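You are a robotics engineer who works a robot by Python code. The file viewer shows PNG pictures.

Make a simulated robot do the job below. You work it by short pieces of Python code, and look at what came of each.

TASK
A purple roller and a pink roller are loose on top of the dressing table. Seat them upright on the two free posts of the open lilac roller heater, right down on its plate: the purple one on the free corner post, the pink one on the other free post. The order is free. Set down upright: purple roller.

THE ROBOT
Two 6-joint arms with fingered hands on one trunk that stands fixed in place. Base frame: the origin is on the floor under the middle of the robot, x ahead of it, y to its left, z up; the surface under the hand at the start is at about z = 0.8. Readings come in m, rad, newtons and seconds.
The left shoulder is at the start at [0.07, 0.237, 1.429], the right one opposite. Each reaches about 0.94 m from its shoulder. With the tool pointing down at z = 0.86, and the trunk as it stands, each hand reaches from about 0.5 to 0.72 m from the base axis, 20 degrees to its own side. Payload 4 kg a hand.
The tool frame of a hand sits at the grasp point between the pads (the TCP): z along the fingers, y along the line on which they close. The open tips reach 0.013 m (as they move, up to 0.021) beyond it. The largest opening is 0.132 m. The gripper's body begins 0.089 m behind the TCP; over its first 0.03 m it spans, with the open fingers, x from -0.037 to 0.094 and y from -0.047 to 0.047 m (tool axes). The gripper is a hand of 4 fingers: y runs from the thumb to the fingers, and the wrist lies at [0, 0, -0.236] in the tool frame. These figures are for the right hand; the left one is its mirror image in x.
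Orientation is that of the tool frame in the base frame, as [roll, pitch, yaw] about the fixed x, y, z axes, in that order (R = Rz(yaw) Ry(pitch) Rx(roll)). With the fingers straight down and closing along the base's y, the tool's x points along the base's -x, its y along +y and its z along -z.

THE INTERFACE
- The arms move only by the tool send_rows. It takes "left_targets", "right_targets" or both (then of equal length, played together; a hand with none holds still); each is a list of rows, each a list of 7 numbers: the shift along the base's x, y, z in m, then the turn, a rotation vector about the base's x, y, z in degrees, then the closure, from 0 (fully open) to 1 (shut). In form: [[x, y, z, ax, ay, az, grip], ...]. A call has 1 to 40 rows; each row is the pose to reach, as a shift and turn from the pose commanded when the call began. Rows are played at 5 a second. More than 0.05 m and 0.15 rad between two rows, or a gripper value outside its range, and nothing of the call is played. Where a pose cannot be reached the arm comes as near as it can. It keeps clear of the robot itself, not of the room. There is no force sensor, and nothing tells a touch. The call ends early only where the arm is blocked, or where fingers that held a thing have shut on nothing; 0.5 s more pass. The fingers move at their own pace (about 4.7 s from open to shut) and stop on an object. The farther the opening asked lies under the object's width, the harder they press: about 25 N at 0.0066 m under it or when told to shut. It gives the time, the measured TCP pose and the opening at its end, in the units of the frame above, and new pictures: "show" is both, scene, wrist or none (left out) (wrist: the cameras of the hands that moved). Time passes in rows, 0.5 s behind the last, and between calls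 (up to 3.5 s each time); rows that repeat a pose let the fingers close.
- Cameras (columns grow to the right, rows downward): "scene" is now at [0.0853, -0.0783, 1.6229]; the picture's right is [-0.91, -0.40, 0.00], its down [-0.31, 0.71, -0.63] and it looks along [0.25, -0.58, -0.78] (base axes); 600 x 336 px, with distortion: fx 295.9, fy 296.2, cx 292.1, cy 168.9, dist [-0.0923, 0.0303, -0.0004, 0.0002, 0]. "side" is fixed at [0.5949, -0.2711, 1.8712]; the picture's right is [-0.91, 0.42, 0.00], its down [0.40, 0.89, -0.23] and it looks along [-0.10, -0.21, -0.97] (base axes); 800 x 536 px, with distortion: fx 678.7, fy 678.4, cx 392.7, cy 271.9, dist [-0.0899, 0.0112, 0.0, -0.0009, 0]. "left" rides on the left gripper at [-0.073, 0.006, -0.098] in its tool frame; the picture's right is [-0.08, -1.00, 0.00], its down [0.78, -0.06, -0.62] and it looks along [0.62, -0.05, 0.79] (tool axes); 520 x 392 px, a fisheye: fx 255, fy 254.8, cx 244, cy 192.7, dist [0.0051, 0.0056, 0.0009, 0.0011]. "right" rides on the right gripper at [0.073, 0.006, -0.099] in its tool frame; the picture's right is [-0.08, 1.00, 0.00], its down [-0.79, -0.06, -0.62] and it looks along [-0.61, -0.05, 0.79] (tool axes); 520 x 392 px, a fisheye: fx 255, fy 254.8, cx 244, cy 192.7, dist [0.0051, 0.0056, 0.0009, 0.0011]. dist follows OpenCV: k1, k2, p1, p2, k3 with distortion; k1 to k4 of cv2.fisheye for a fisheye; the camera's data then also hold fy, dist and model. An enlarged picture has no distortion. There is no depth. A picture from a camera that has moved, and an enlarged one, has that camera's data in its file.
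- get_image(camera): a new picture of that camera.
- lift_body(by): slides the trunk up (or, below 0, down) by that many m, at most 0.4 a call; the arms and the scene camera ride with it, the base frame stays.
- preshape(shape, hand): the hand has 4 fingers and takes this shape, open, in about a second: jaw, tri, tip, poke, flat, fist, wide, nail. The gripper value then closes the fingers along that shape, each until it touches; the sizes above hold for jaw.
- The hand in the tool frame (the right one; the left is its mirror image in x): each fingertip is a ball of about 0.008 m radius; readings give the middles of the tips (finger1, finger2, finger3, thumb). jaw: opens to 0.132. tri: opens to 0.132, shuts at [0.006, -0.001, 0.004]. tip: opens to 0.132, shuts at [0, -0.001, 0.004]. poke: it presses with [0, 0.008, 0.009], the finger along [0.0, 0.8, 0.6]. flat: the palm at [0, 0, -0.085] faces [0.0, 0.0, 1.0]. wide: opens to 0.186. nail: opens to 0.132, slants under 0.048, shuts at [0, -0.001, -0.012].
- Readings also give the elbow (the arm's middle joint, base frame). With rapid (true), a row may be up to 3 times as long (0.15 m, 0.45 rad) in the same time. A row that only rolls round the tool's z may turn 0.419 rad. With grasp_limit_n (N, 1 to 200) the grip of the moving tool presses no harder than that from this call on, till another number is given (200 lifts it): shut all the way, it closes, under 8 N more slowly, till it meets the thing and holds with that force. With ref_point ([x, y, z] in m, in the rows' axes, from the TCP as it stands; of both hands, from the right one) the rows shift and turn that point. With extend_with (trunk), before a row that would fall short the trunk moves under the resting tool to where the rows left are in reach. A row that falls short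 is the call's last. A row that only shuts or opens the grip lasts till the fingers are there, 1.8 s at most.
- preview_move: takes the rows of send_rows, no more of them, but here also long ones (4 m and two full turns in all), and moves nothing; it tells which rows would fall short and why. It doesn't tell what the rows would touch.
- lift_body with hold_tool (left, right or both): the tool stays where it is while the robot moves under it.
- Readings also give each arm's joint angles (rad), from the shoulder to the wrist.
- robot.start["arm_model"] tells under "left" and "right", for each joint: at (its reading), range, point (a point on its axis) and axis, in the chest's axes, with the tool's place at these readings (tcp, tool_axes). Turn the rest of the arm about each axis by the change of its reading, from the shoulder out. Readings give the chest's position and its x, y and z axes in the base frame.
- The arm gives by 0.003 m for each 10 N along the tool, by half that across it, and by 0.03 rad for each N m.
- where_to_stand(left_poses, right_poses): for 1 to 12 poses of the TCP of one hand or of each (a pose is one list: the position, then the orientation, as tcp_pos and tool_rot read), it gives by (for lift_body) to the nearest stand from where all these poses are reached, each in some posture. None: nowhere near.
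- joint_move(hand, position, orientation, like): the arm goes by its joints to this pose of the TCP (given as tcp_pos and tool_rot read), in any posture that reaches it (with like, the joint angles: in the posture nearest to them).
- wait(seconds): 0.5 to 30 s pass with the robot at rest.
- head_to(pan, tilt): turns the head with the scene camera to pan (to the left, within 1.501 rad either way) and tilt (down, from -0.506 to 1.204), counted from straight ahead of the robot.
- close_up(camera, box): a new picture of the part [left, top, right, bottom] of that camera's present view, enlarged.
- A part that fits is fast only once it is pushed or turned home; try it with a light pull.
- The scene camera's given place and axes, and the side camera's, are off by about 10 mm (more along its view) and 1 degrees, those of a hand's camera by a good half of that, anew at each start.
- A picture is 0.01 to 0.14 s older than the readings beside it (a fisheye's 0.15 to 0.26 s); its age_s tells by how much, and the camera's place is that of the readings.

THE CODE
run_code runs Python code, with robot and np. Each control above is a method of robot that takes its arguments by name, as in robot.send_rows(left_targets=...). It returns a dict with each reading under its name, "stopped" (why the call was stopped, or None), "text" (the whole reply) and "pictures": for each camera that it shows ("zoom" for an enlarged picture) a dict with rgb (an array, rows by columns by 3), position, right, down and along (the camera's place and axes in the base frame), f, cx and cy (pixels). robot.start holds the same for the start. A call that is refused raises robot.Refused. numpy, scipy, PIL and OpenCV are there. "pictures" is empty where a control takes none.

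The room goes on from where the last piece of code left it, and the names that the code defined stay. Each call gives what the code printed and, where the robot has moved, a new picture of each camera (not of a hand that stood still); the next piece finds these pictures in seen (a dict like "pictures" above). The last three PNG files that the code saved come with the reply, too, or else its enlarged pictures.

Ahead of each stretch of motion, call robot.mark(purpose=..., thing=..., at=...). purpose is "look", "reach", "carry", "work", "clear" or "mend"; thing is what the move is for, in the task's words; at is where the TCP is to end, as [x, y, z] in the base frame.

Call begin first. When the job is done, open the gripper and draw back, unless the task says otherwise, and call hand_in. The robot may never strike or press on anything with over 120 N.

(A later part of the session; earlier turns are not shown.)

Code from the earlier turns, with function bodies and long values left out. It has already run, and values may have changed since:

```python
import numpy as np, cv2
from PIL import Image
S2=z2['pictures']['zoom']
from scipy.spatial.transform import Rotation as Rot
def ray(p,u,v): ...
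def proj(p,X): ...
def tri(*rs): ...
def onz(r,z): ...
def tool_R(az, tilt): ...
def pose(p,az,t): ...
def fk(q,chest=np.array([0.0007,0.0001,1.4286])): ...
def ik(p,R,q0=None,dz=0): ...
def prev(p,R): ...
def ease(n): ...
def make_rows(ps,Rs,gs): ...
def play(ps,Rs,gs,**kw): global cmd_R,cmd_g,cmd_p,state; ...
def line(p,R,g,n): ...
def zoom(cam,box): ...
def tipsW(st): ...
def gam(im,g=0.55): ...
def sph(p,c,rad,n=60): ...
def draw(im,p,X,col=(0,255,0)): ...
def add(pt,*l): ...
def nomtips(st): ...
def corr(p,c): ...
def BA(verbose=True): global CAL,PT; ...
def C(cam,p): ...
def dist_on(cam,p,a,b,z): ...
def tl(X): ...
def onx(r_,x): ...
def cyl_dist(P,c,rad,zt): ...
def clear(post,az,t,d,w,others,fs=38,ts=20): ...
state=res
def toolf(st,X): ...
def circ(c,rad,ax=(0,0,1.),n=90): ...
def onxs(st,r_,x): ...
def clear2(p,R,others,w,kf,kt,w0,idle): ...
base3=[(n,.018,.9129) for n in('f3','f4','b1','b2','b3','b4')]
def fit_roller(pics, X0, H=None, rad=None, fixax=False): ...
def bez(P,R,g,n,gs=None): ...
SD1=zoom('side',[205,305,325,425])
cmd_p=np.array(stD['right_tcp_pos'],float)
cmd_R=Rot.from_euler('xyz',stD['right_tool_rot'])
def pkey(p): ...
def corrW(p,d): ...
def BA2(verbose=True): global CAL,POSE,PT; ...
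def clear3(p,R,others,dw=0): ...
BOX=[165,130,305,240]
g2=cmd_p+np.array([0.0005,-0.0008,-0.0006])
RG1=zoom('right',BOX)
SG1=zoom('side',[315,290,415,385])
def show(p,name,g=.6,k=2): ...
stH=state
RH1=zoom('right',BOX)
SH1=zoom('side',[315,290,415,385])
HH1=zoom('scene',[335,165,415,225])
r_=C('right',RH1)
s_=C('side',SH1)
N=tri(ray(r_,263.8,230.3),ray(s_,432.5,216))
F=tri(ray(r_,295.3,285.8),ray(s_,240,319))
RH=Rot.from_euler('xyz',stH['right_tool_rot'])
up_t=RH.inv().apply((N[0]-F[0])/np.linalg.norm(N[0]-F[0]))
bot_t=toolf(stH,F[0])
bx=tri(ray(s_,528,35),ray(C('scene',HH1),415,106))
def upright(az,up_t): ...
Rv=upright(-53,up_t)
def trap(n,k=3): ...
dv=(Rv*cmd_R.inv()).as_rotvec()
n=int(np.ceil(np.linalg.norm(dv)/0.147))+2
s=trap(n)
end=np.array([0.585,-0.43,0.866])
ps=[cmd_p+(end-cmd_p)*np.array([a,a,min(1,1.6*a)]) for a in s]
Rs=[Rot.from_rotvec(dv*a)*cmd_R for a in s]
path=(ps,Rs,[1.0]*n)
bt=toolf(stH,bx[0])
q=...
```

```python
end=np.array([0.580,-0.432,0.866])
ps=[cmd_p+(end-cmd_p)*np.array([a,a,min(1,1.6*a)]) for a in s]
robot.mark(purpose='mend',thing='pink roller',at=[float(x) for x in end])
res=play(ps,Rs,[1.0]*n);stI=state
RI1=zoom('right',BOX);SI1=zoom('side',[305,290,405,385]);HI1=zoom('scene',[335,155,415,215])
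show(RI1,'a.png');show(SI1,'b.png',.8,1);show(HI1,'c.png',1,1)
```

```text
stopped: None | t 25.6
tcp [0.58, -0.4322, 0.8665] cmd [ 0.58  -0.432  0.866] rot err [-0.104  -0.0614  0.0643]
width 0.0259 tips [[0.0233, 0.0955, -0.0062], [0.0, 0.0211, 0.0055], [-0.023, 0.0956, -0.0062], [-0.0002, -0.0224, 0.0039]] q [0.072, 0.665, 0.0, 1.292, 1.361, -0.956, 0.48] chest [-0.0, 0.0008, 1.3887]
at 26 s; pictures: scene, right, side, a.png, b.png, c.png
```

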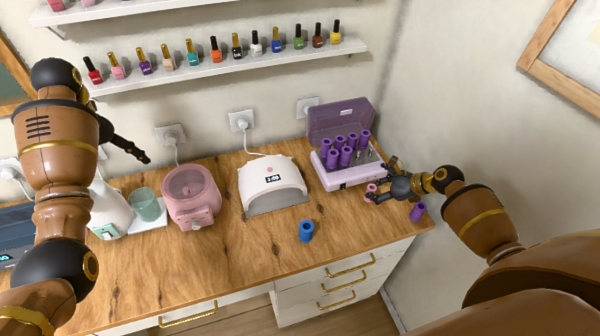

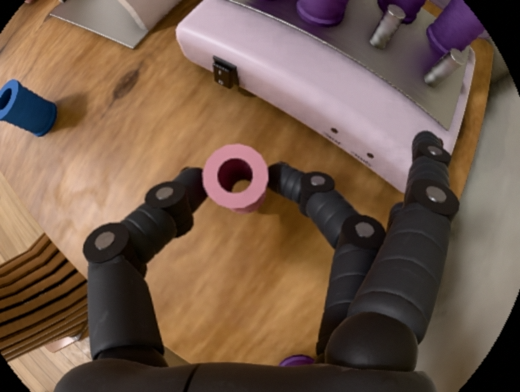

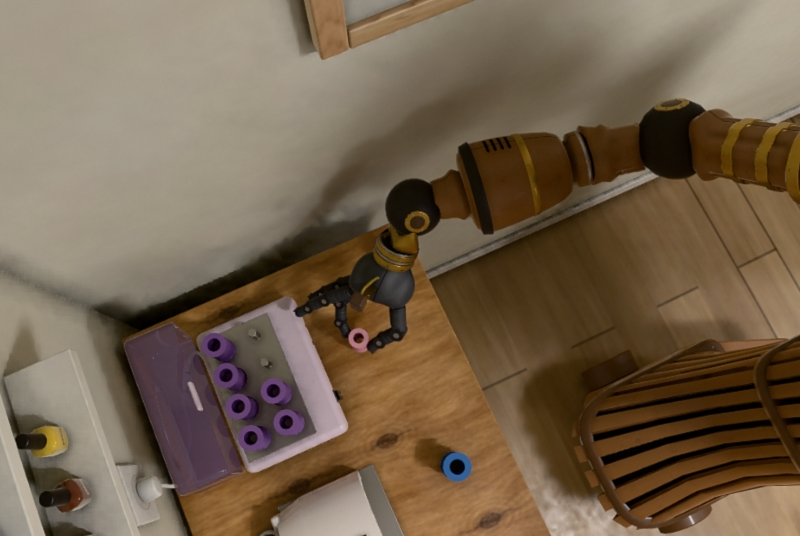

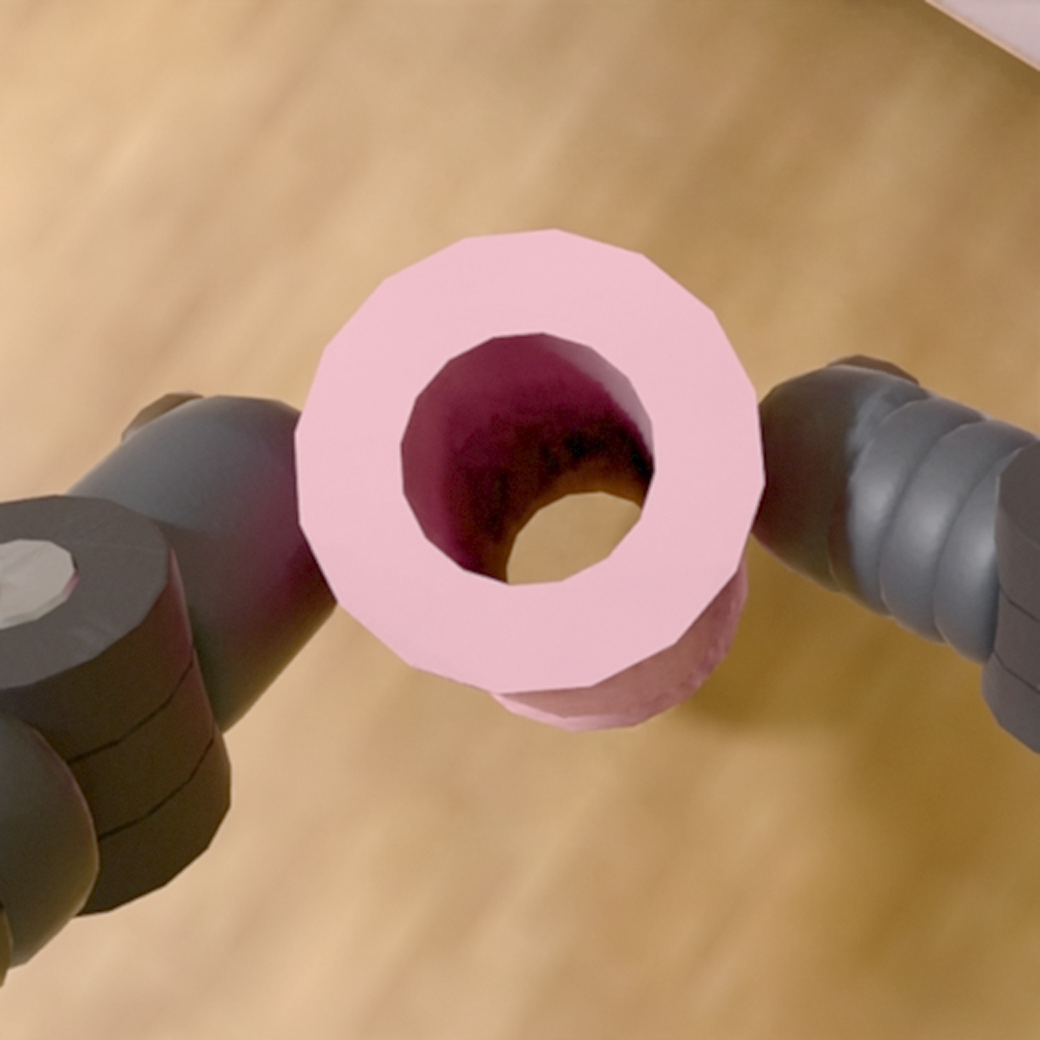

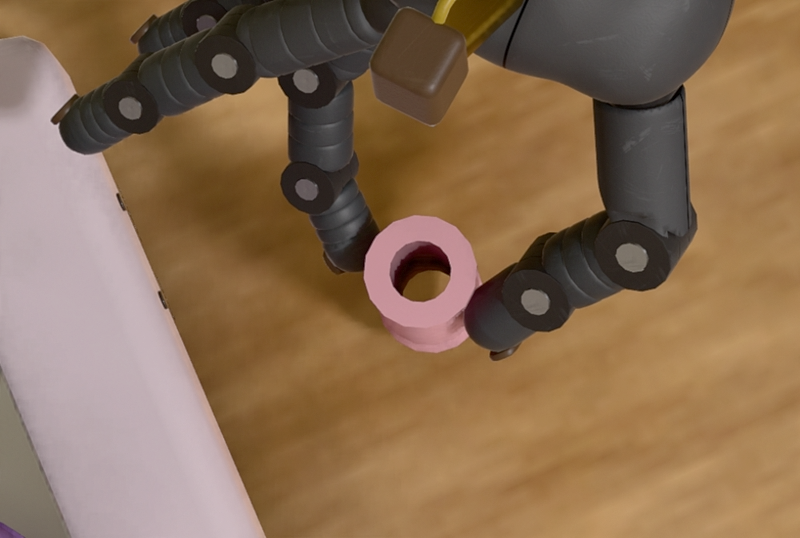

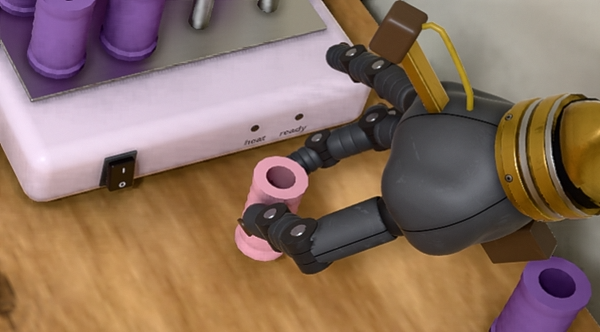

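```python
r_=C('right',RI1);s_=C('side',SI1);h_=C('scene',HI1)
N=tri(ray(r_,263.8,229.2),ray(s_,420.5,271),ray(h_,281,177));F=tri(ray(r_,295.3,288),ray(s_,429,299),ray(h_,261.5,240))
print(N,F)
RI=Rot.from_euler('xyz',stI['right_tool_rot'])
b1_=onz(ray(r_,295.3,288),N[0][2]-.0595)-onz(ray(r_,263.8,229.2),N[0][2]);b2_=onz(ray(s_,429,299),N[0][2]-.0595)-onz(ray(s_,420.5,271),N[0][2])
print('bottom-top',b1_,b2_)
up=-(b1_+b2_);up/=np.linalg.norm(up);print('lean deg',np.degrees(up[:2]))
assert np.hypot(*up[:2])<0.05
dR=Rot.from_rotvec(np.cross(up,[0,0,1.]));bot=N[0]-up*.0595
off=dR.apply(bot-cmd_p);print('bottom from tcp',off)
end=np.array([*PT['p2'][:2],PT['p2'][2]+0.010])-off
path=bez([cmd_p+[0.0,0,0.085],end+[-0.085,0.002,0.02],end],dR*cmd_R,1.0,16)
print(robot.preview_move(right_targets=make_rows(*path))['text'])
print(min(min(c[0] for c in clear3(p,R,base3)) for p,R in zip(path[0],path[1])))
robot.mark(purpose='carry',thing='pink roller',at=[float(x) for x in end])
res=play(*path);stJ=state
RJ1=zoom('right',[165,120,315,260]);SJ1=zoom('side',[220,320,300,400]);HJ1=zoom('scene',[325,125,395,175])
show(RJ1,'a.png',.8);show(SJ1,'b.png',.8,1);show(HJ1,'c.png',1,2)
```

```text
(array([ 0.581 , -0.4302,  0.8773]), [0.0006645244414677484, 0.00036451287418922063, 0.0003701699848845378]) (array([ 0.5809, -0.4313,  0.8174]), [0.0007306344245603062, 0.00030291242119664236, 0.0008146938152453668])
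bottom-top [-0.0004 -0.0006 -0.0595] [ 0.0006 -0.0012 -0.0595]
lean deg [-0.0919  0.8568]
bottom from tcp [ 0.001   0.0016 -0.0481]
every row is in reach
right fingertips at the last pose, as now bent (base frame): [[0.786, -0.525, 0.965], [0.735, -0.47, 0.943], [0.76, -0.544, 0.933], [0.708, -0.436, 0.945]]
24.4
stopped: None | t 29.7
tcp [0.7187, -0.4563, 0.9464] cmd [ 0.7198 -0.4553  0.9455] rot err [-0.4323 -0.1215  0.1659]
width 0.0259 tips [[0.0233, 0.0955, -0.0062], [0.0, 0.0211, 0.0055], [-0.023, 0.0956, -0.0062], [-0.0002, -0.0224, 0.0039]] q [0.625, 0.552, 0.0, 0.812, 1.168, -1.161, 0.384] chest [0.0002, 0.0009, 1.3887]
at 30 s; pictures: scene, right, side, a.png, b.png, c.png
```

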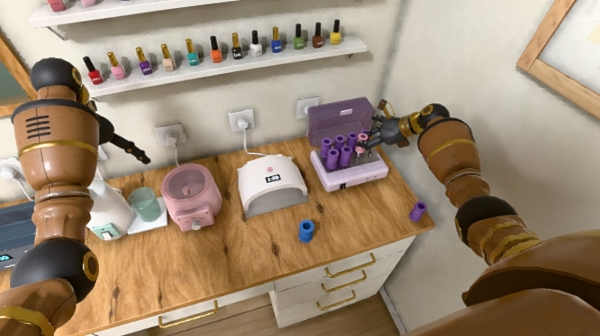

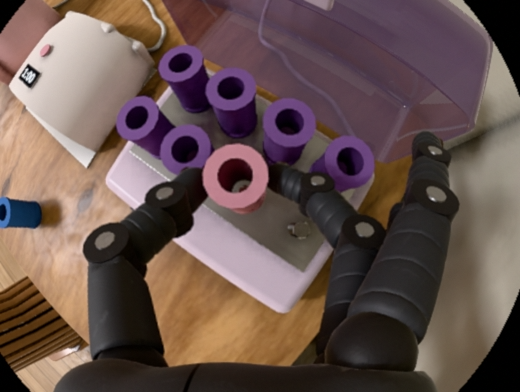

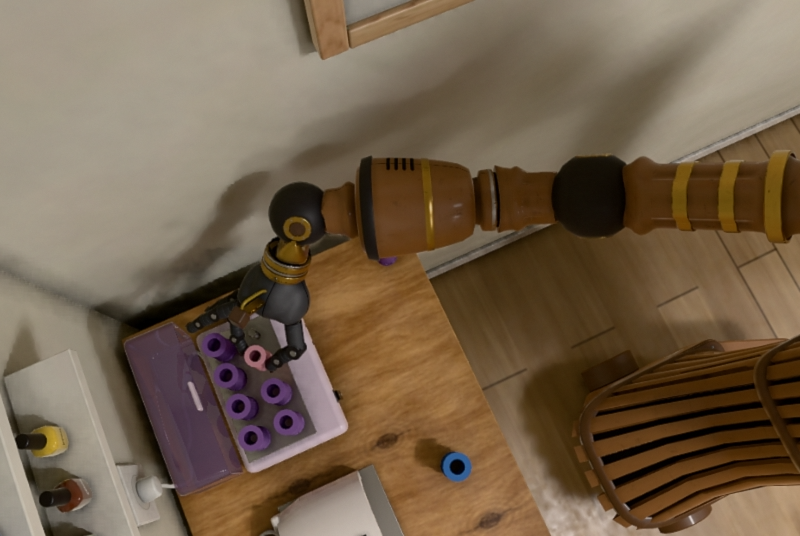

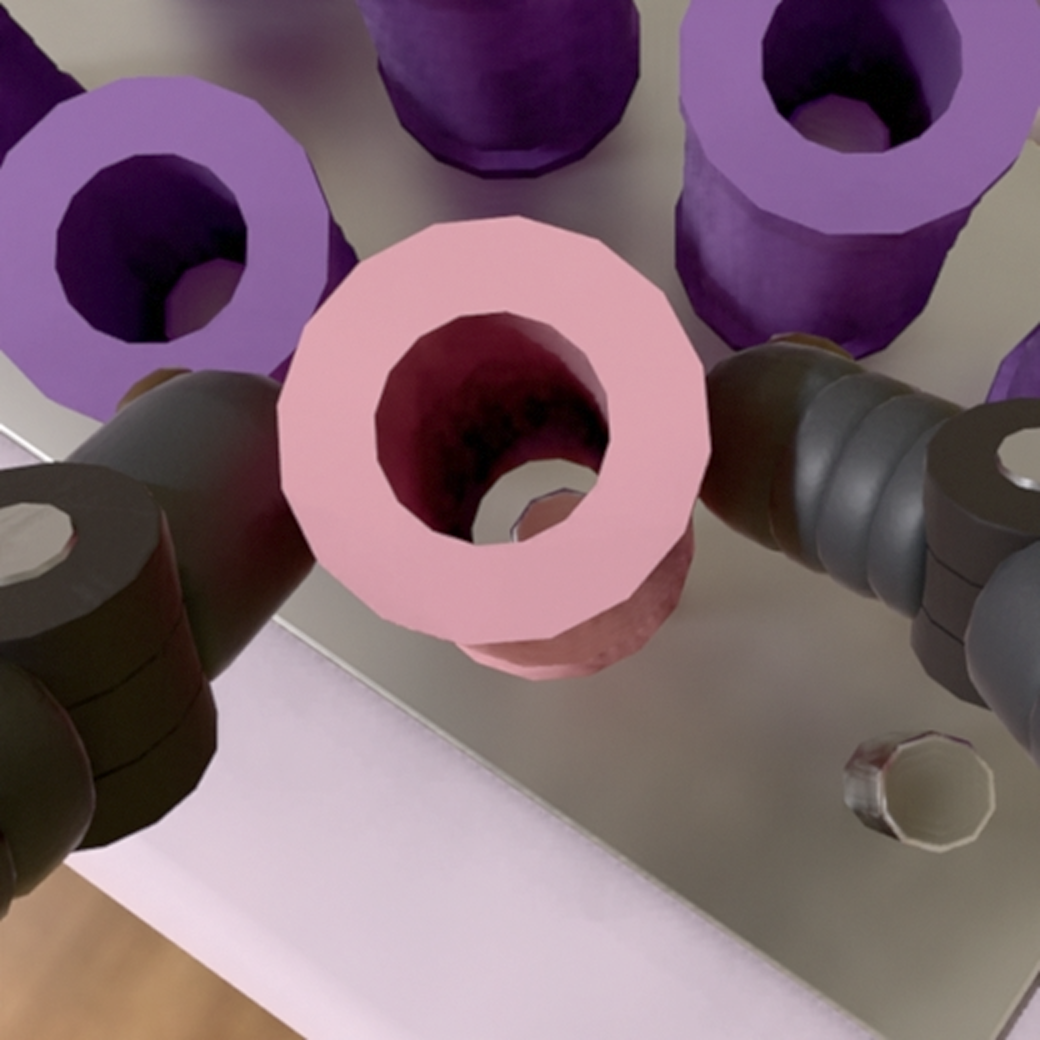

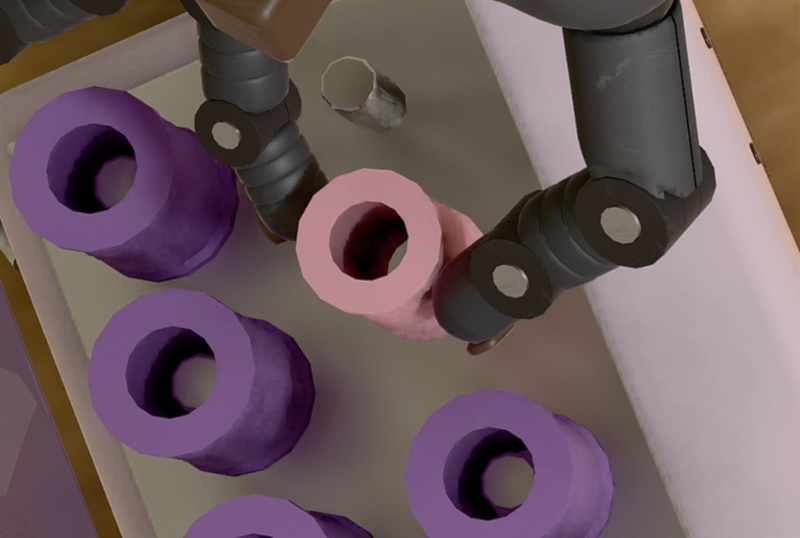

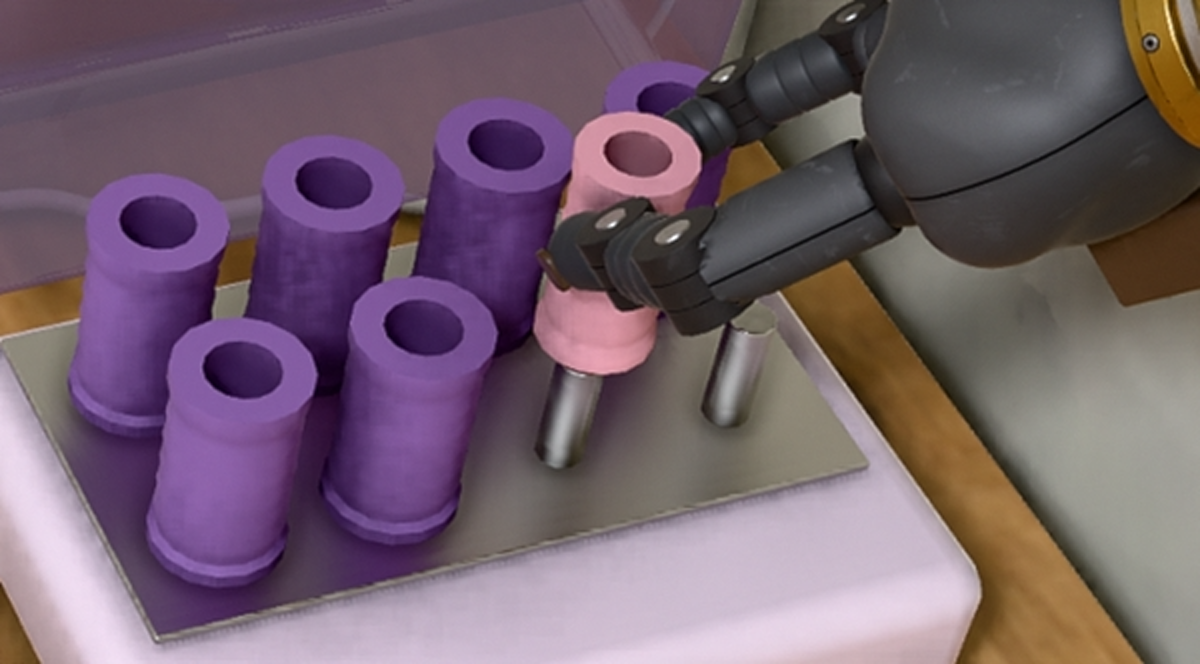

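```python
def h2(u,v): return (u+.5)/2-.5,(v+.5)/2-.5
r_=C('right',RJ1);s_=C('side',SJ1);h_=C('scene',HJ1)
N=tri(ray(r_,*h2(492.5,428)),ray(s_,369,241),ray(h_,*h2(638,154)));print(N)
zb=N[0][2]-.0595
B=onz(ray(r_,*h2(551,537)),zb);Pp=onz(ray(r_,*h2(566,545)),PT['p2'][2]);T=onz(ray(r_,*h2(492.5,428)),N[0][2])
print('hand cam: post-bottom',Pp-B,'top-bottom',T-B)
print('check p1',onz(ray(r_,*h2(938,791)),PT['p1'][2])-PT['p1'],'f3',onz(ray(r_,*h2(151,248)),PT['f3'][2])-PT['f3'],'p2',Pp-PT['p2'])
Bs=onz(ray(s_,423,272),zb);Ts=onz(ray(s_,369,241),N[0][2]);print('side: post-bottom',onz(ray(C('side',SD1),397.5,253),PT['p2'][2])-Bs,'top-bottom',Ts-Bs)
```

```text
(array([ 0.7205, -0.454 ,  0.9567]), [0.00089922226914717, 0.0008882869593101101, 0.00034535847846285845])
hand cam: post-bottom [ 0.0008 -0.0007 -0.0098] top-bottom [0.0004 0.0002 0.0595]
check p1 [ 0.0013 -0.0015  0.    ] f3 [ 0.0008 -0.0013  0.    ] p2 [ 0.001  -0.0014  0.    ]
side: post-bottom [ 0.001   0.0002 -0.0098] top-bottom [-0.0003  0.0005  0.0595]
at 30 s; pictures: none, as the robot has not moved
```

```python
d=np.array([0.0009,-0.0004,-0.0462]);n=11;s=ease(n)
ps=[cmd_p+d*np.array([min(1,(i+1)/2),min(1,(i+1)/2),a]) for i,a in enumerate(s)]
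print(clear3(ps[-1],cmd_R,base3+[('p1',.006,.8874)],.008))
print(robot.preview_move(right_targets=make_rows(ps,[cmd_R]*n,[1.0]*n))['text'])
robot.mark(purpose='carry',thing='pink roller',at=[float(x) for x in ps[-1]])
res=play(ps,[cmd_R]*n,[1.0]*n);stK=state
RK1=zoom('right',[165,120,315,260]);SK1=zoom('side',[220,320,300,400]);HK1=zoom('scene',[325,125,395,175])
show(RK1,'a.png',.8);show(SK1,'b.png',.8,1);show(HK1,'c.png',1,2)
```

```text
[(10.0, 'b1'), (3.1, 'f3'), (5.0, 'b1'), (20.9, 'b1')]
every row is in reach
right fingertips at the last pose, as now bent (base frame): [[0.787, -0.525, 0.919], [0.736, -0.471, 0.897], [0.761, -0.544, 0.886], [0.708, -0.436, 0.898]]
stopped: None | t 32.1
tcp [0.7209, -0.4569, 0.9013] cmd [ 0.7207 -0.4557  0.8993] rot err [0.0931 0.0462 0.1797]
width 0.0259 tips [[0.0233, 0.0955, -0.0062], [0.0, 0.0211, 0.0055], [-0.023, 0.0956, -0.0062], [-0.0002, -0.0224, 0.0039]] q [0.71, 0.51, 0.0, 0.55, 1.194, -1.089, 0.199] chest [0.0002, 0.001, 1.3887]
at 32 s; pictures: scene, right, side, a.png, b.png, c.png
```

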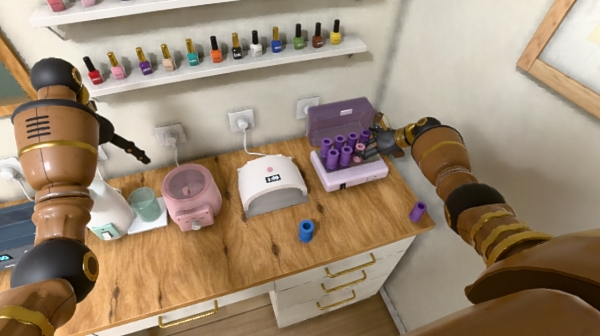

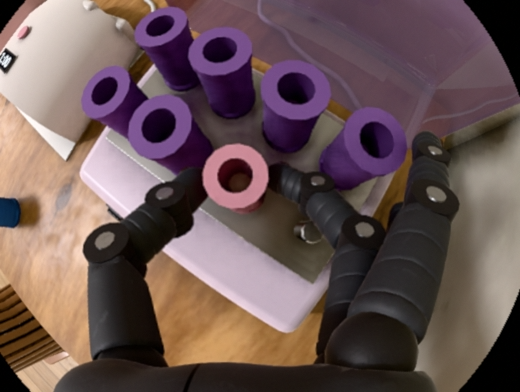

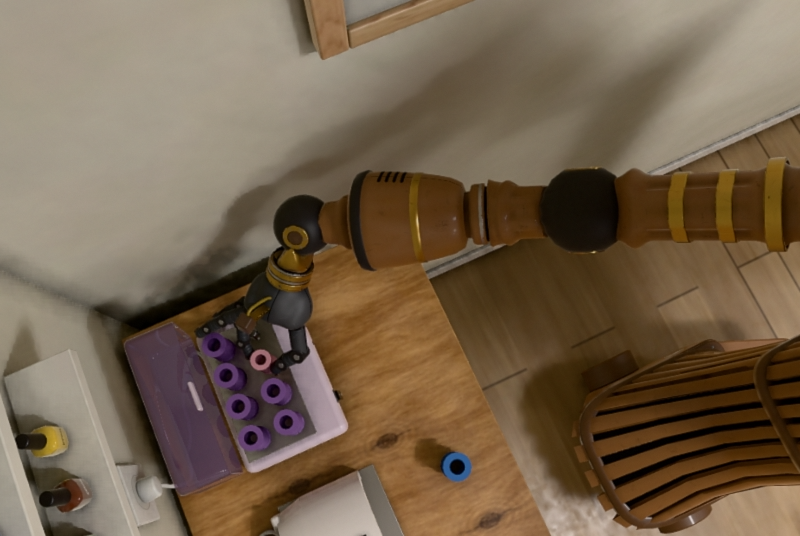

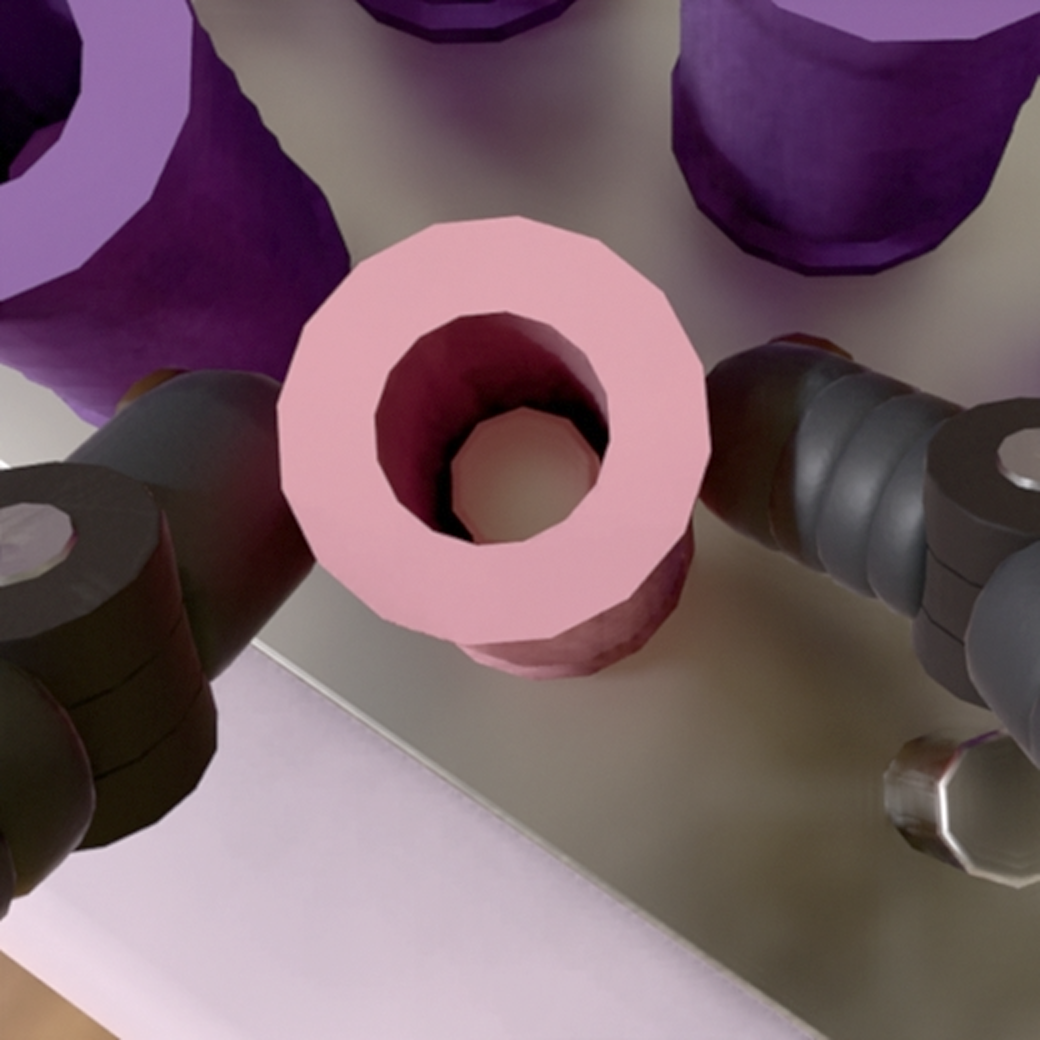

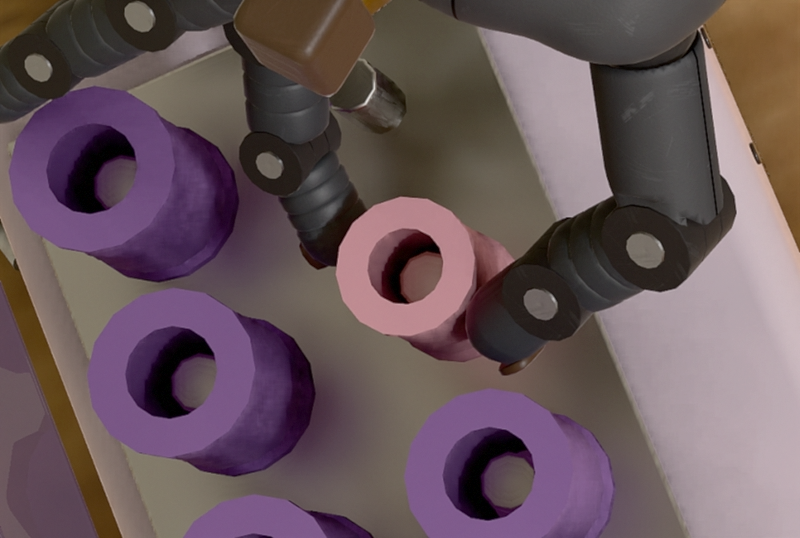

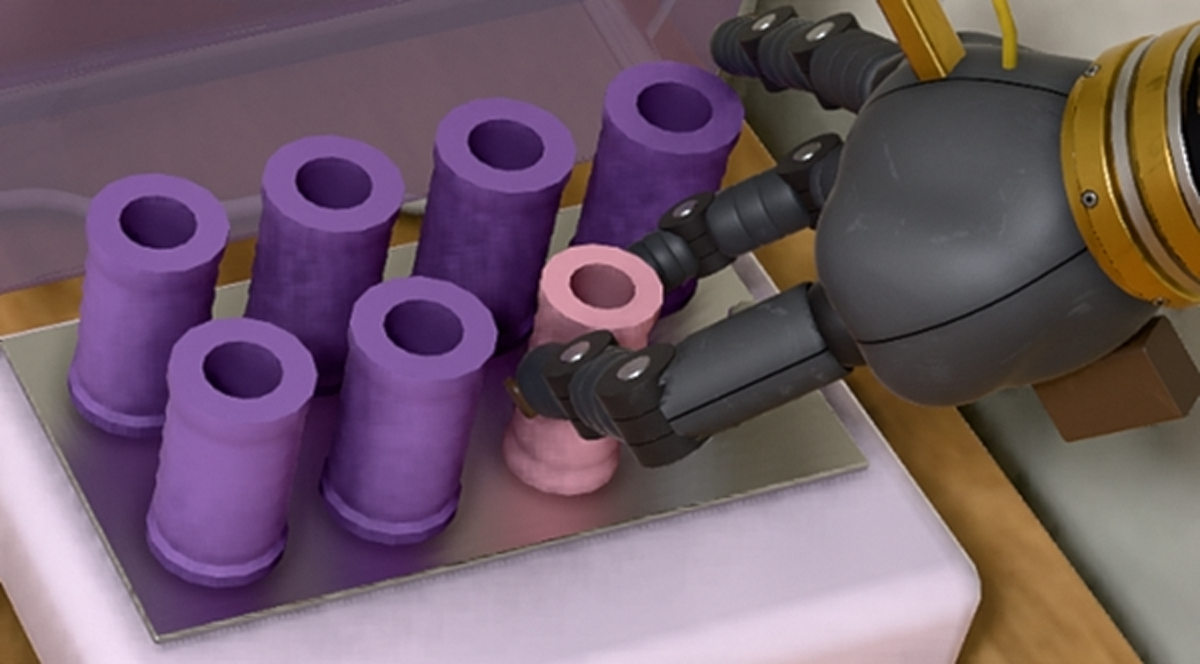

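```python
r_=C('right',RK1);s_=C('side',SK1);h_=C('scene',HK1)
print('pink top',tri(ray(s_,406,266),ray(h_,*h2(603,286))),'f3 top',tri(ray(s_,489,474),ray(h_,*h2(424,327))),'b1',tri(ray(s_,91.5,168.5),ray(h_,*h2(674,106))))
oth=base3+[('p2',.015,.912)]
for t in (-15,-20,-25,-30):
  for az in (-145,-140,-135,-130,-125,-60,-56):
    R=tool_R(az,t);p=np.array([*PT['p1'][:2],.9125-.011])-R.apply([0,0,.0045])
    q,e,pts=ik(p,R,q0=[.6,.4,0,.8,.3,-1.,1.5],dz=-0.04)
    print(t,az,clear3(p,R,oth,.006)[1],clear3(p,R,oth,.014)[1],q.round(2),round(e,4),pts[5])
for t in (-20,-25):
  for az in (-175,-165,-155):
    R=tool_R(az,t);p=np.array([*PT['purple'][:2],.849])-R.apply([0,0,.0045])
    q,e,pts=ik(p,R,q0=[.0,.6,0,1.5,.3,-1.,2.5],dz=-0.04)
    print('pick',t,az,q.round(2),round(e,4),pts[5],pts[3],'idle',p+R.apply([.023,.102,-.01]),'cam',p+R.apply([.094,.025,-.089]))
```

```text
pink top (array([ 0.7207, -0.4541,  0.9126]), [8.997344287697172e-05, 8.997344287680486e-05]) f3 top (array([ 0.7212, -0.4059,  0.9125]), [4.786572874299099e-05, 4.786572874306673e-05]) b1 (array([ 0.7746, -0.5016,  0.9131]), [5.788665256461976e-05, 5.78866525645522e-05])
-15 -145 (8.0, 'b1') (6.5, 'b2') [ 0.98  0.32  0.    0.39  0.01 -1.19  2.28] 0.0 [ 0.6848 -0.4505  1.1341]
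-15 -140 (6.3, 'p2') (6.5, 'p2') [ 0.94  0.33  0.    0.45  0.04 -1.21  2.19] 0.0 [ 0.6804 -0.4538  1.1341]
-15 -135 (3.7, 'p2') (3.6, 'p2') [ 0.92  0.33  0.    0.5   0.07 -1.22  2.09] 0.0 [ 0.6764 -0.4575  1.1341]
-15 -130 (1.3, 'p2') (0.9, 'p2') [ 0.9   0.34  0.    0.53  0.1  -1.22  2.  ] 0.0 [ 0.6728 -0.4615  1.1341]
-15 -125 (-1.0, 'p2') (-1.8, 'p2') [ 0.88  0.35  0.    0.55  0.14 -1.22  1.9 ] 0.0 [ 0.6695 -0.4658  1.1341]
-15 -60 (3.6, 'p2') (2.4, 'p2') [ 1.07  0.43  0.    0.18  0.44 -1.14  0.53] 0.0084 [ 0.6576 -0.5278  1.1361]
-15 -56 (5.6, 'p2') (4.5, 'p2') [ 1.07  0.43  0.    0.18  0.45 -1.15  0.45] 0.0112 [ 0.6569 -0.5298  1.1369]
-20 -145 (7.3, 'p2') (6.0, 'b2') [ 0.85  0.31  0.    0.61 -0.04 -1.23  2.33] 0.0 [ 0.6733 -0.4341  1.1278]
-20 -140 (4.7, 'p2') (4.9, 'p2') [ 0.82  0.32  0.    0.66  0.   -1.23  2.24] 0.0 [ 0.6676 -0.4385  1.1278]
-20 -135 (2.2, 'p2') (2.2, 'p2') [ 0.8   0.33  0.    0.7   0.04 -1.23  2.14] 0.0 [ 0.6623 -0.4433  1.1278]
-20 -130 (-0.2, 'p2') (-0.6, 'p2') [ 0.78  0.34  0.    0.72  0.08 -1.22  2.05] 0.0 [ 0.6574 -0.4486  1.1278]
-20 -125 (-2.3, 'p2') (-3.1, 'p2') [ 0.76  0.35  0.    0.74  0.12 -1.22  1.95] 0.0 [ 0.653  -0.4543  1.1278]
-20 -60 (4.4, 'p2') (2.6, 'p2') [ 1.05  0.45  0.    0.18  0.55 -1.1   0.46] 0.002 [ 0.6472 -0.5415  1.1283]
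-20 -56 (6.1, 'p2') (4.5, 'p2') [ 1.05  0.45  0.    0.18  0.57 -1.12  0.39] 0.0058 [ 0.6463 -0.5439  1.1293]
-25 -145 (5.7, 'p2') (5.6, 'b2') [ 0.77  0.29  0.    0.74 -0.1  -1.22  2.38] 0.0 [ 0.6621 -0.4182  1.1198]
-25 -140 (3.0, 'p2') (3.3, 'p2') [ 0.74  0.31  0.    0.79 -0.06 -1.21  2.28] 0.0 [ 0.6551 -0.4236  1.1198]
-25 -135 (0.5, 'p2') (0.5, 'p2') [ 0.71  0.32  0.    0.82 -0.01 -1.2   2.19] 0.0 [ 0.6485 -0.4296  1.1198]
-25 -130 (-1.7, 'p2') (-2.0, 'p2') [ 0.69  0.33  0.    0.85  0.04 -1.19  2.09] 0.0 [ 0.6425 -0.4361  1.1198]
-25 -125 (-3.7, 'p2') (-4.4, 'p2') [ 0.68  0.35  0.    0.87  0.1  -1.18  1.99] 0.0 [ 0.6371 -0.4432  1.1198]
-25 -60 (4.6, 'p2') (2.7, 'p2') [ 0.91  0.48  0.    0.39  0.69 -1.14  0.47] 0.0 [ 0.6324 -0.5524  1.1198]
-25 -56 (6.2, 'p2') (4.6, 'p2') [ 1.03  0.48  0.    0.18  0.68 -1.09  0.32] 0.0015 [ 0.6346 -0.5574  1.1202]
-30 -145 (4.1, 'p2') (4.7, 'p2') [ 0.7   0.28  0.    0.83 -0.18 -1.19  2.42] 0.0 [ 0.6514 -0.4029  1.1101]
-30 -140 (1.4, 'p2') (1.7, 'p2') [ 0.67  0.29  0.    0.88 -0.12 -1.18  2.33] 0.0 [ 0.6431 -0.4093  1.1101]
-30 -135 (-1.1, 'p2') (-1.1, 'p2') [ 0.65  0.31  0.    0.92 -0.07 -1.16  2.23] 0.0 [ 0.6354 -0.4164  1.1101]
-30 -130 (-3.2, 'p2') (-3.6, 'p2') [ 0.62  0.33  0.    0.95 -0.01 -1.14  2.14] 0.0 [ 0.6283 -0.4242  1.1101]
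-30 -125 (-5.1, 'p2') (-5.8, 'p2') [ 0.6   0.35  0.    0.97  0.06 -1.13  2.04] 0.0 [ 0.6219 -0.4325  1.1101]
-30 -60 (4.7, 'p2') (2.8, 'p2') [ 0.83  0.5   0.    0.49  0.81 -1.13  0.45] 0.0 [ 0.6162 -0.5617  1.1101]
-30 -56 (6.3, 'p2') (4.7, 'p2') [ 0.92  0.5   0.    0.32  0.82 -1.11  0.3 ] 0.0 [ 0.6207 -0.5689  1.1101]
pick -20 -175 [ 0.11  0.57  0.    1.47  0.22 -1.55  3.  ] 0.0 [ 0.4755 -0.4668  1.0753] [ 0.1348 -0.4309  1.0931] idle [ 0.3824 -0.5742  0.8705] cam [ 0.4626 -0.6071  0.969 ]
pick -20 -165 [ 0.06  0.6   0.    1.51  0.27 -1.48  2.86] 0.0 [ 0.4613 -0.4692  1.0753] [ 0.1202 -0.4398  1.0963] idle [ 0.3884 -0.5913  0.8705] cam [ 0.473  -0.6097  0.969 ]
pick -20 -155 [ 0.02  0.64  0.    1.54  0.32 -1.42  2.71] 0.0 [ 0.4478 -0.4741  1.0753] [ 0.1067 -0.45    1.1016] idle [ 0.3972 -0.607   0.8705] cam [ 0.4838 -0.6104  0.969 ]
pick -25 -175 [ 0.11  0.53  0.    1.48  0.09 -1.54  3.  ] 0.0026 [ 0.4754 -0.4479  1.0672] [ 0.1342 -0.4169  1.0843] idle [ 0.3823 -0.5723  0.8719] cam [ 0.4617 -0.5965  0.9735]
pick -25 -165 [ 0.04  0.56  0.    1.54  0.14 -1.47  2.88] 0.0 [ 0.4563 -0.4505  1.0673] [ 0.1146 -0.4282  1.0877] idle [ 0.3879 -0.5894  0.8719] cam [ 0.4703 -0.5994  0.9735]
pick -25 -155 [-0.01  0.61  0.    1.58  0.2  -1.39  2.75] 0.0 [ 0.4396 -0.4566  1.0673] [ 0.098  -0.4407  1.094 ] idle [ 0.3964 -0.6052  0.8719] cam [ 0.4792 -0.6007  0.9735]
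at 32 s; pictures: none, as the robot has not moved
```

```python
from scipy.interpolate import PchipInterpolator as PC
PU=tri(ray(C('side',S2),326,116),ray(C('scene',HI1),556,283));print(PU,PT['purple']);PU=PU[0]
Rp=tool_R(-158,-20);gp=np.array([PU[0],PU[1],0.8603-0.012])-Rp.apply([0,0,.0045])
# let go and rise
upp=cmd_p+[0,0,0.045]
robot.mark(purpose='clear',thing='pink roller',at=[float(x) for x in upp])
ps=[cmd_p]+[cmd_p+[0,0,z] for z in (0.005,0.017,0.033,0.045)]
res=play(ps,[cmd_R]*5,[0.745]*5)
HL=zoom('scene',[325,125,395,175]);SL=zoom('side',[220,320,300,400])
n=22;s=np.arange(1,n+1)/n
K=PC([0,.2,.45,.7,.82,1],[cmd_p,[0.675,-0.456,0.965],[0.565,-0.475,0.955],[0.492,-0.535,0.915],gp+[0,0,0.038],gp])
sm=lambda x:(lambda y:y*y*(3-2*y))(np.clip(x,0,1))
s=0.55*s+0.45*sm(s)
dv=(Rp*cmd_R.inv()).as_rotvec();ra=np.r_[trap(16),np.ones(n-16)]
ps=[K(a) for a in s];Rs=[Rot.from_rotvec(dv*a)*cmd_R for a in ra];gs=[float(x) for x in np.interp(np.arange(n),[2,10],[0.745,0.60])]
pts_t=np.array([[.023,.111,-.01],[-.023,.111,-.01],[.094,.03,-.089],[.094,-.03,-.089],[.094,.03,-.125],[0,-.072,-.047]])
for p,R in zip(ps,Rs):
    W=R.apply(pts_t)+p;print(p,'min y %.3f'%W[:,1].min(),'idle low',W[1])
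path2=(ps,Rs,gs);print(robot.preview_move(right_targets=make_rows(*path2))['text'])
```

```text
(array([ 0.4826, -0.549 ,  0.8579]), [6.208461850158712e-05, 6.208461850169058e-05]) [ 0.4826 -0.5488  0.8592]
stopped: None | t 34.2
tcp [0.7202, -0.4556, 0.9454] cmd [ 0.7207 -0.4557  0.9443] rot err [0.0264 0.1394 0.1796]
width 0.0323 tips [[0.0232, 0.1019, -0.0119], [0.0, 0.0255, 0.0064], [-0.0232, 0.1025, -0.0123], [-0.0002, -0.0272, 0.0043]] q [0.641, 0.548, 0.0, 0.785, 1.169, -1.164, 0.374] chest [0.0002, 0.0009, 1.3887]
[ 0.7165 -0.4557  0.9488] min y -0.560 idle low [ 0.7601 -0.56    0.936 ]
[ 0.7105 -0.4557  0.9538] min y -0.563 idle low [ 0.7447 -0.5633  0.9395]
[ 0.7024 -0.4557  0.9586] min y -0.567 idle low [ 0.722  -0.5667  0.9425]
[ 0.6921 -0.4558  0.9626] min y -0.568 idle low [ 0.6968 -0.5682  0.9452]
[ 0.6797 -0.456   0.9648] min y -0.568 idle low [ 0.6693 -0.5678  0.9466]
[ 0.664  -0.4565  0.9648] min y -0.569 idle low [ 0.6388 -0.566   0.9463]
[ 0.6423 -0.4589  0.9636] min y -0.572 idle low [ 0.6026 -0.564   0.9455]
[ 0.6166 -0.4629  0.9615] min y -0.575 idle low [ 0.5632 -0.5619  0.9443]
[ 0.5902 -0.4682  0.9587] min y -0.578 idle low [ 0.524  -0.5594  0.9428]
[ 0.567  -0.4744  0.9554] min y -0.579 idle low [ 0.4892 -0.5562  0.9414]
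[ 0.5471 -0.4838  0.9502] min y -0.582 idle low [ 0.4591 -0.5549  0.9386]
[ 0.5277 -0.4986  0.9421] min y -0.589 idle low [ 0.4309 -0.5577  0.9332]
[ 0.5106 -0.5147  0.9321] min y -0.596 idle low [ 0.4067 -0.561   0.9264]
[ 0.4976 -0.5286  0.9216] min y -0.599 idle low [ 0.3886 -0.5612  0.9194]
[ 0.4899 -0.5375  0.9118] min y -0.602 idle low [ 0.3785 -0.5606  0.912 ]
[ 0.4845 -0.5443  0.9015] min y -0.609 idle low [ 0.3722 -0.5626  0.903 ]
[ 0.4821 -0.5475  0.8914] min y -0.612 idle low [ 0.3698 -0.5659  0.8929]
[ 0.4821 -0.5475  0.882 ] min y -0.612 idle low [ 0.3698 -0.5659  0.8836]
[ 0.4821 -0.5475  0.8734] min y -0.612 idle low [ 0.3698 -0.5659  0.8749]
[ 0.4821 -0.5475  0.8655] min y -0.612 idle low [ 0.3698 -0.5659  0.867 ]
[ 0.4821 -0.5475  0.8585] min y -0.612 idle low [ 0.3698 -0.5659  0.86  ]
[ 0.4821 -0.5475  0.8525] min y -0.612 idle low [ 0.3698 -0.5659  0.8541]
every row is in reach
right fingertips at the last pose, as now bent (base frame): [[0.393, -0.603, 0.873], [0.459, -0.559, 0.848], [0.377, -0.562, 0.857], [0.507, -0.539, 0.85]]
at 34 s; pictures: scene, right, side, 100_zoom.png, 101_zoom.png
```

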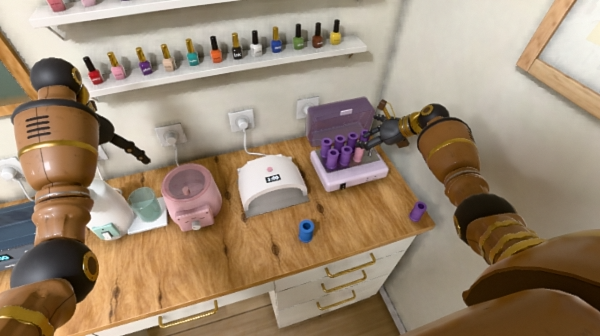

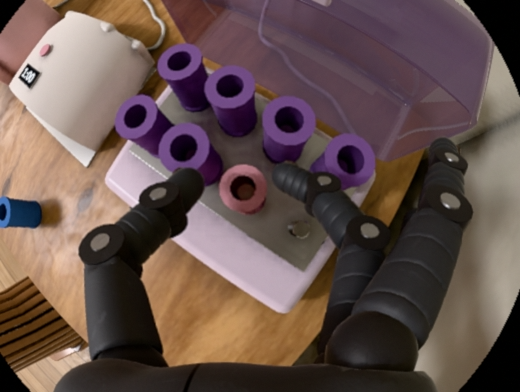

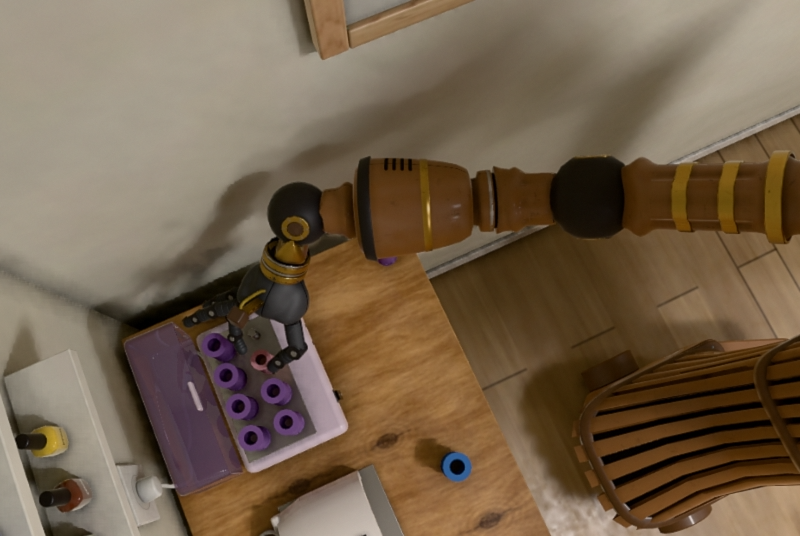

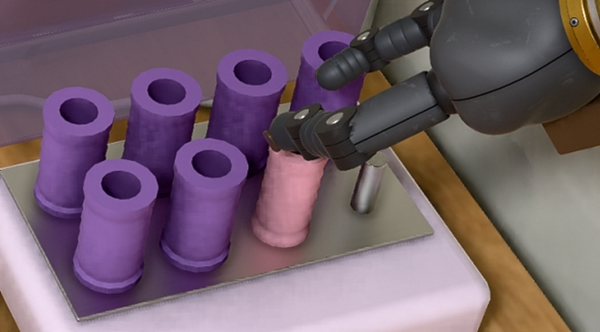

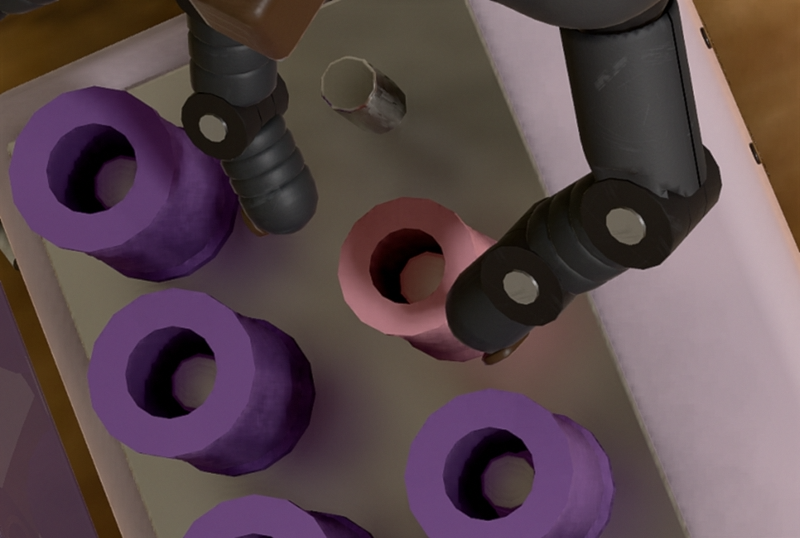

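```python
robot.mark(purpose='reach',thing='purple roller',at=[float(x) for x in gp])
res=play(*path2);stM=state
BOX2=[140,115,335,265]
RM1=zoom('right',BOX2);SM1=zoom('side',[345,210,430,290]);HM1=zoom('scene',[385,185,450,235])
show(RM1,'a.png',.6);show(SM1,'b.png',.7,1);show(HM1,'c.png',.9,2)
```

```text
stopped: None | t 38.8
tcp [0.4817, -0.5485, 0.8533] cmd [ 0.4821 -0.5475  0.8525] rot err [0.3339 0.1015 0.3452]
width 0.0523 tips [[0.0232, 0.1019, -0.0119], [0.0002, 0.0339, 0.0053], [-0.0232, 0.1025, -0.0123], [0.0, -0.0365, 0.0037]] q [0.028, 0.635, 0.0, 1.538, 0.318, -1.438, 2.752] chest [0.0001, 0.0009, 1.3887]
at 39 s; pictures: scene, right, side, a.png, b.png, c.png
```

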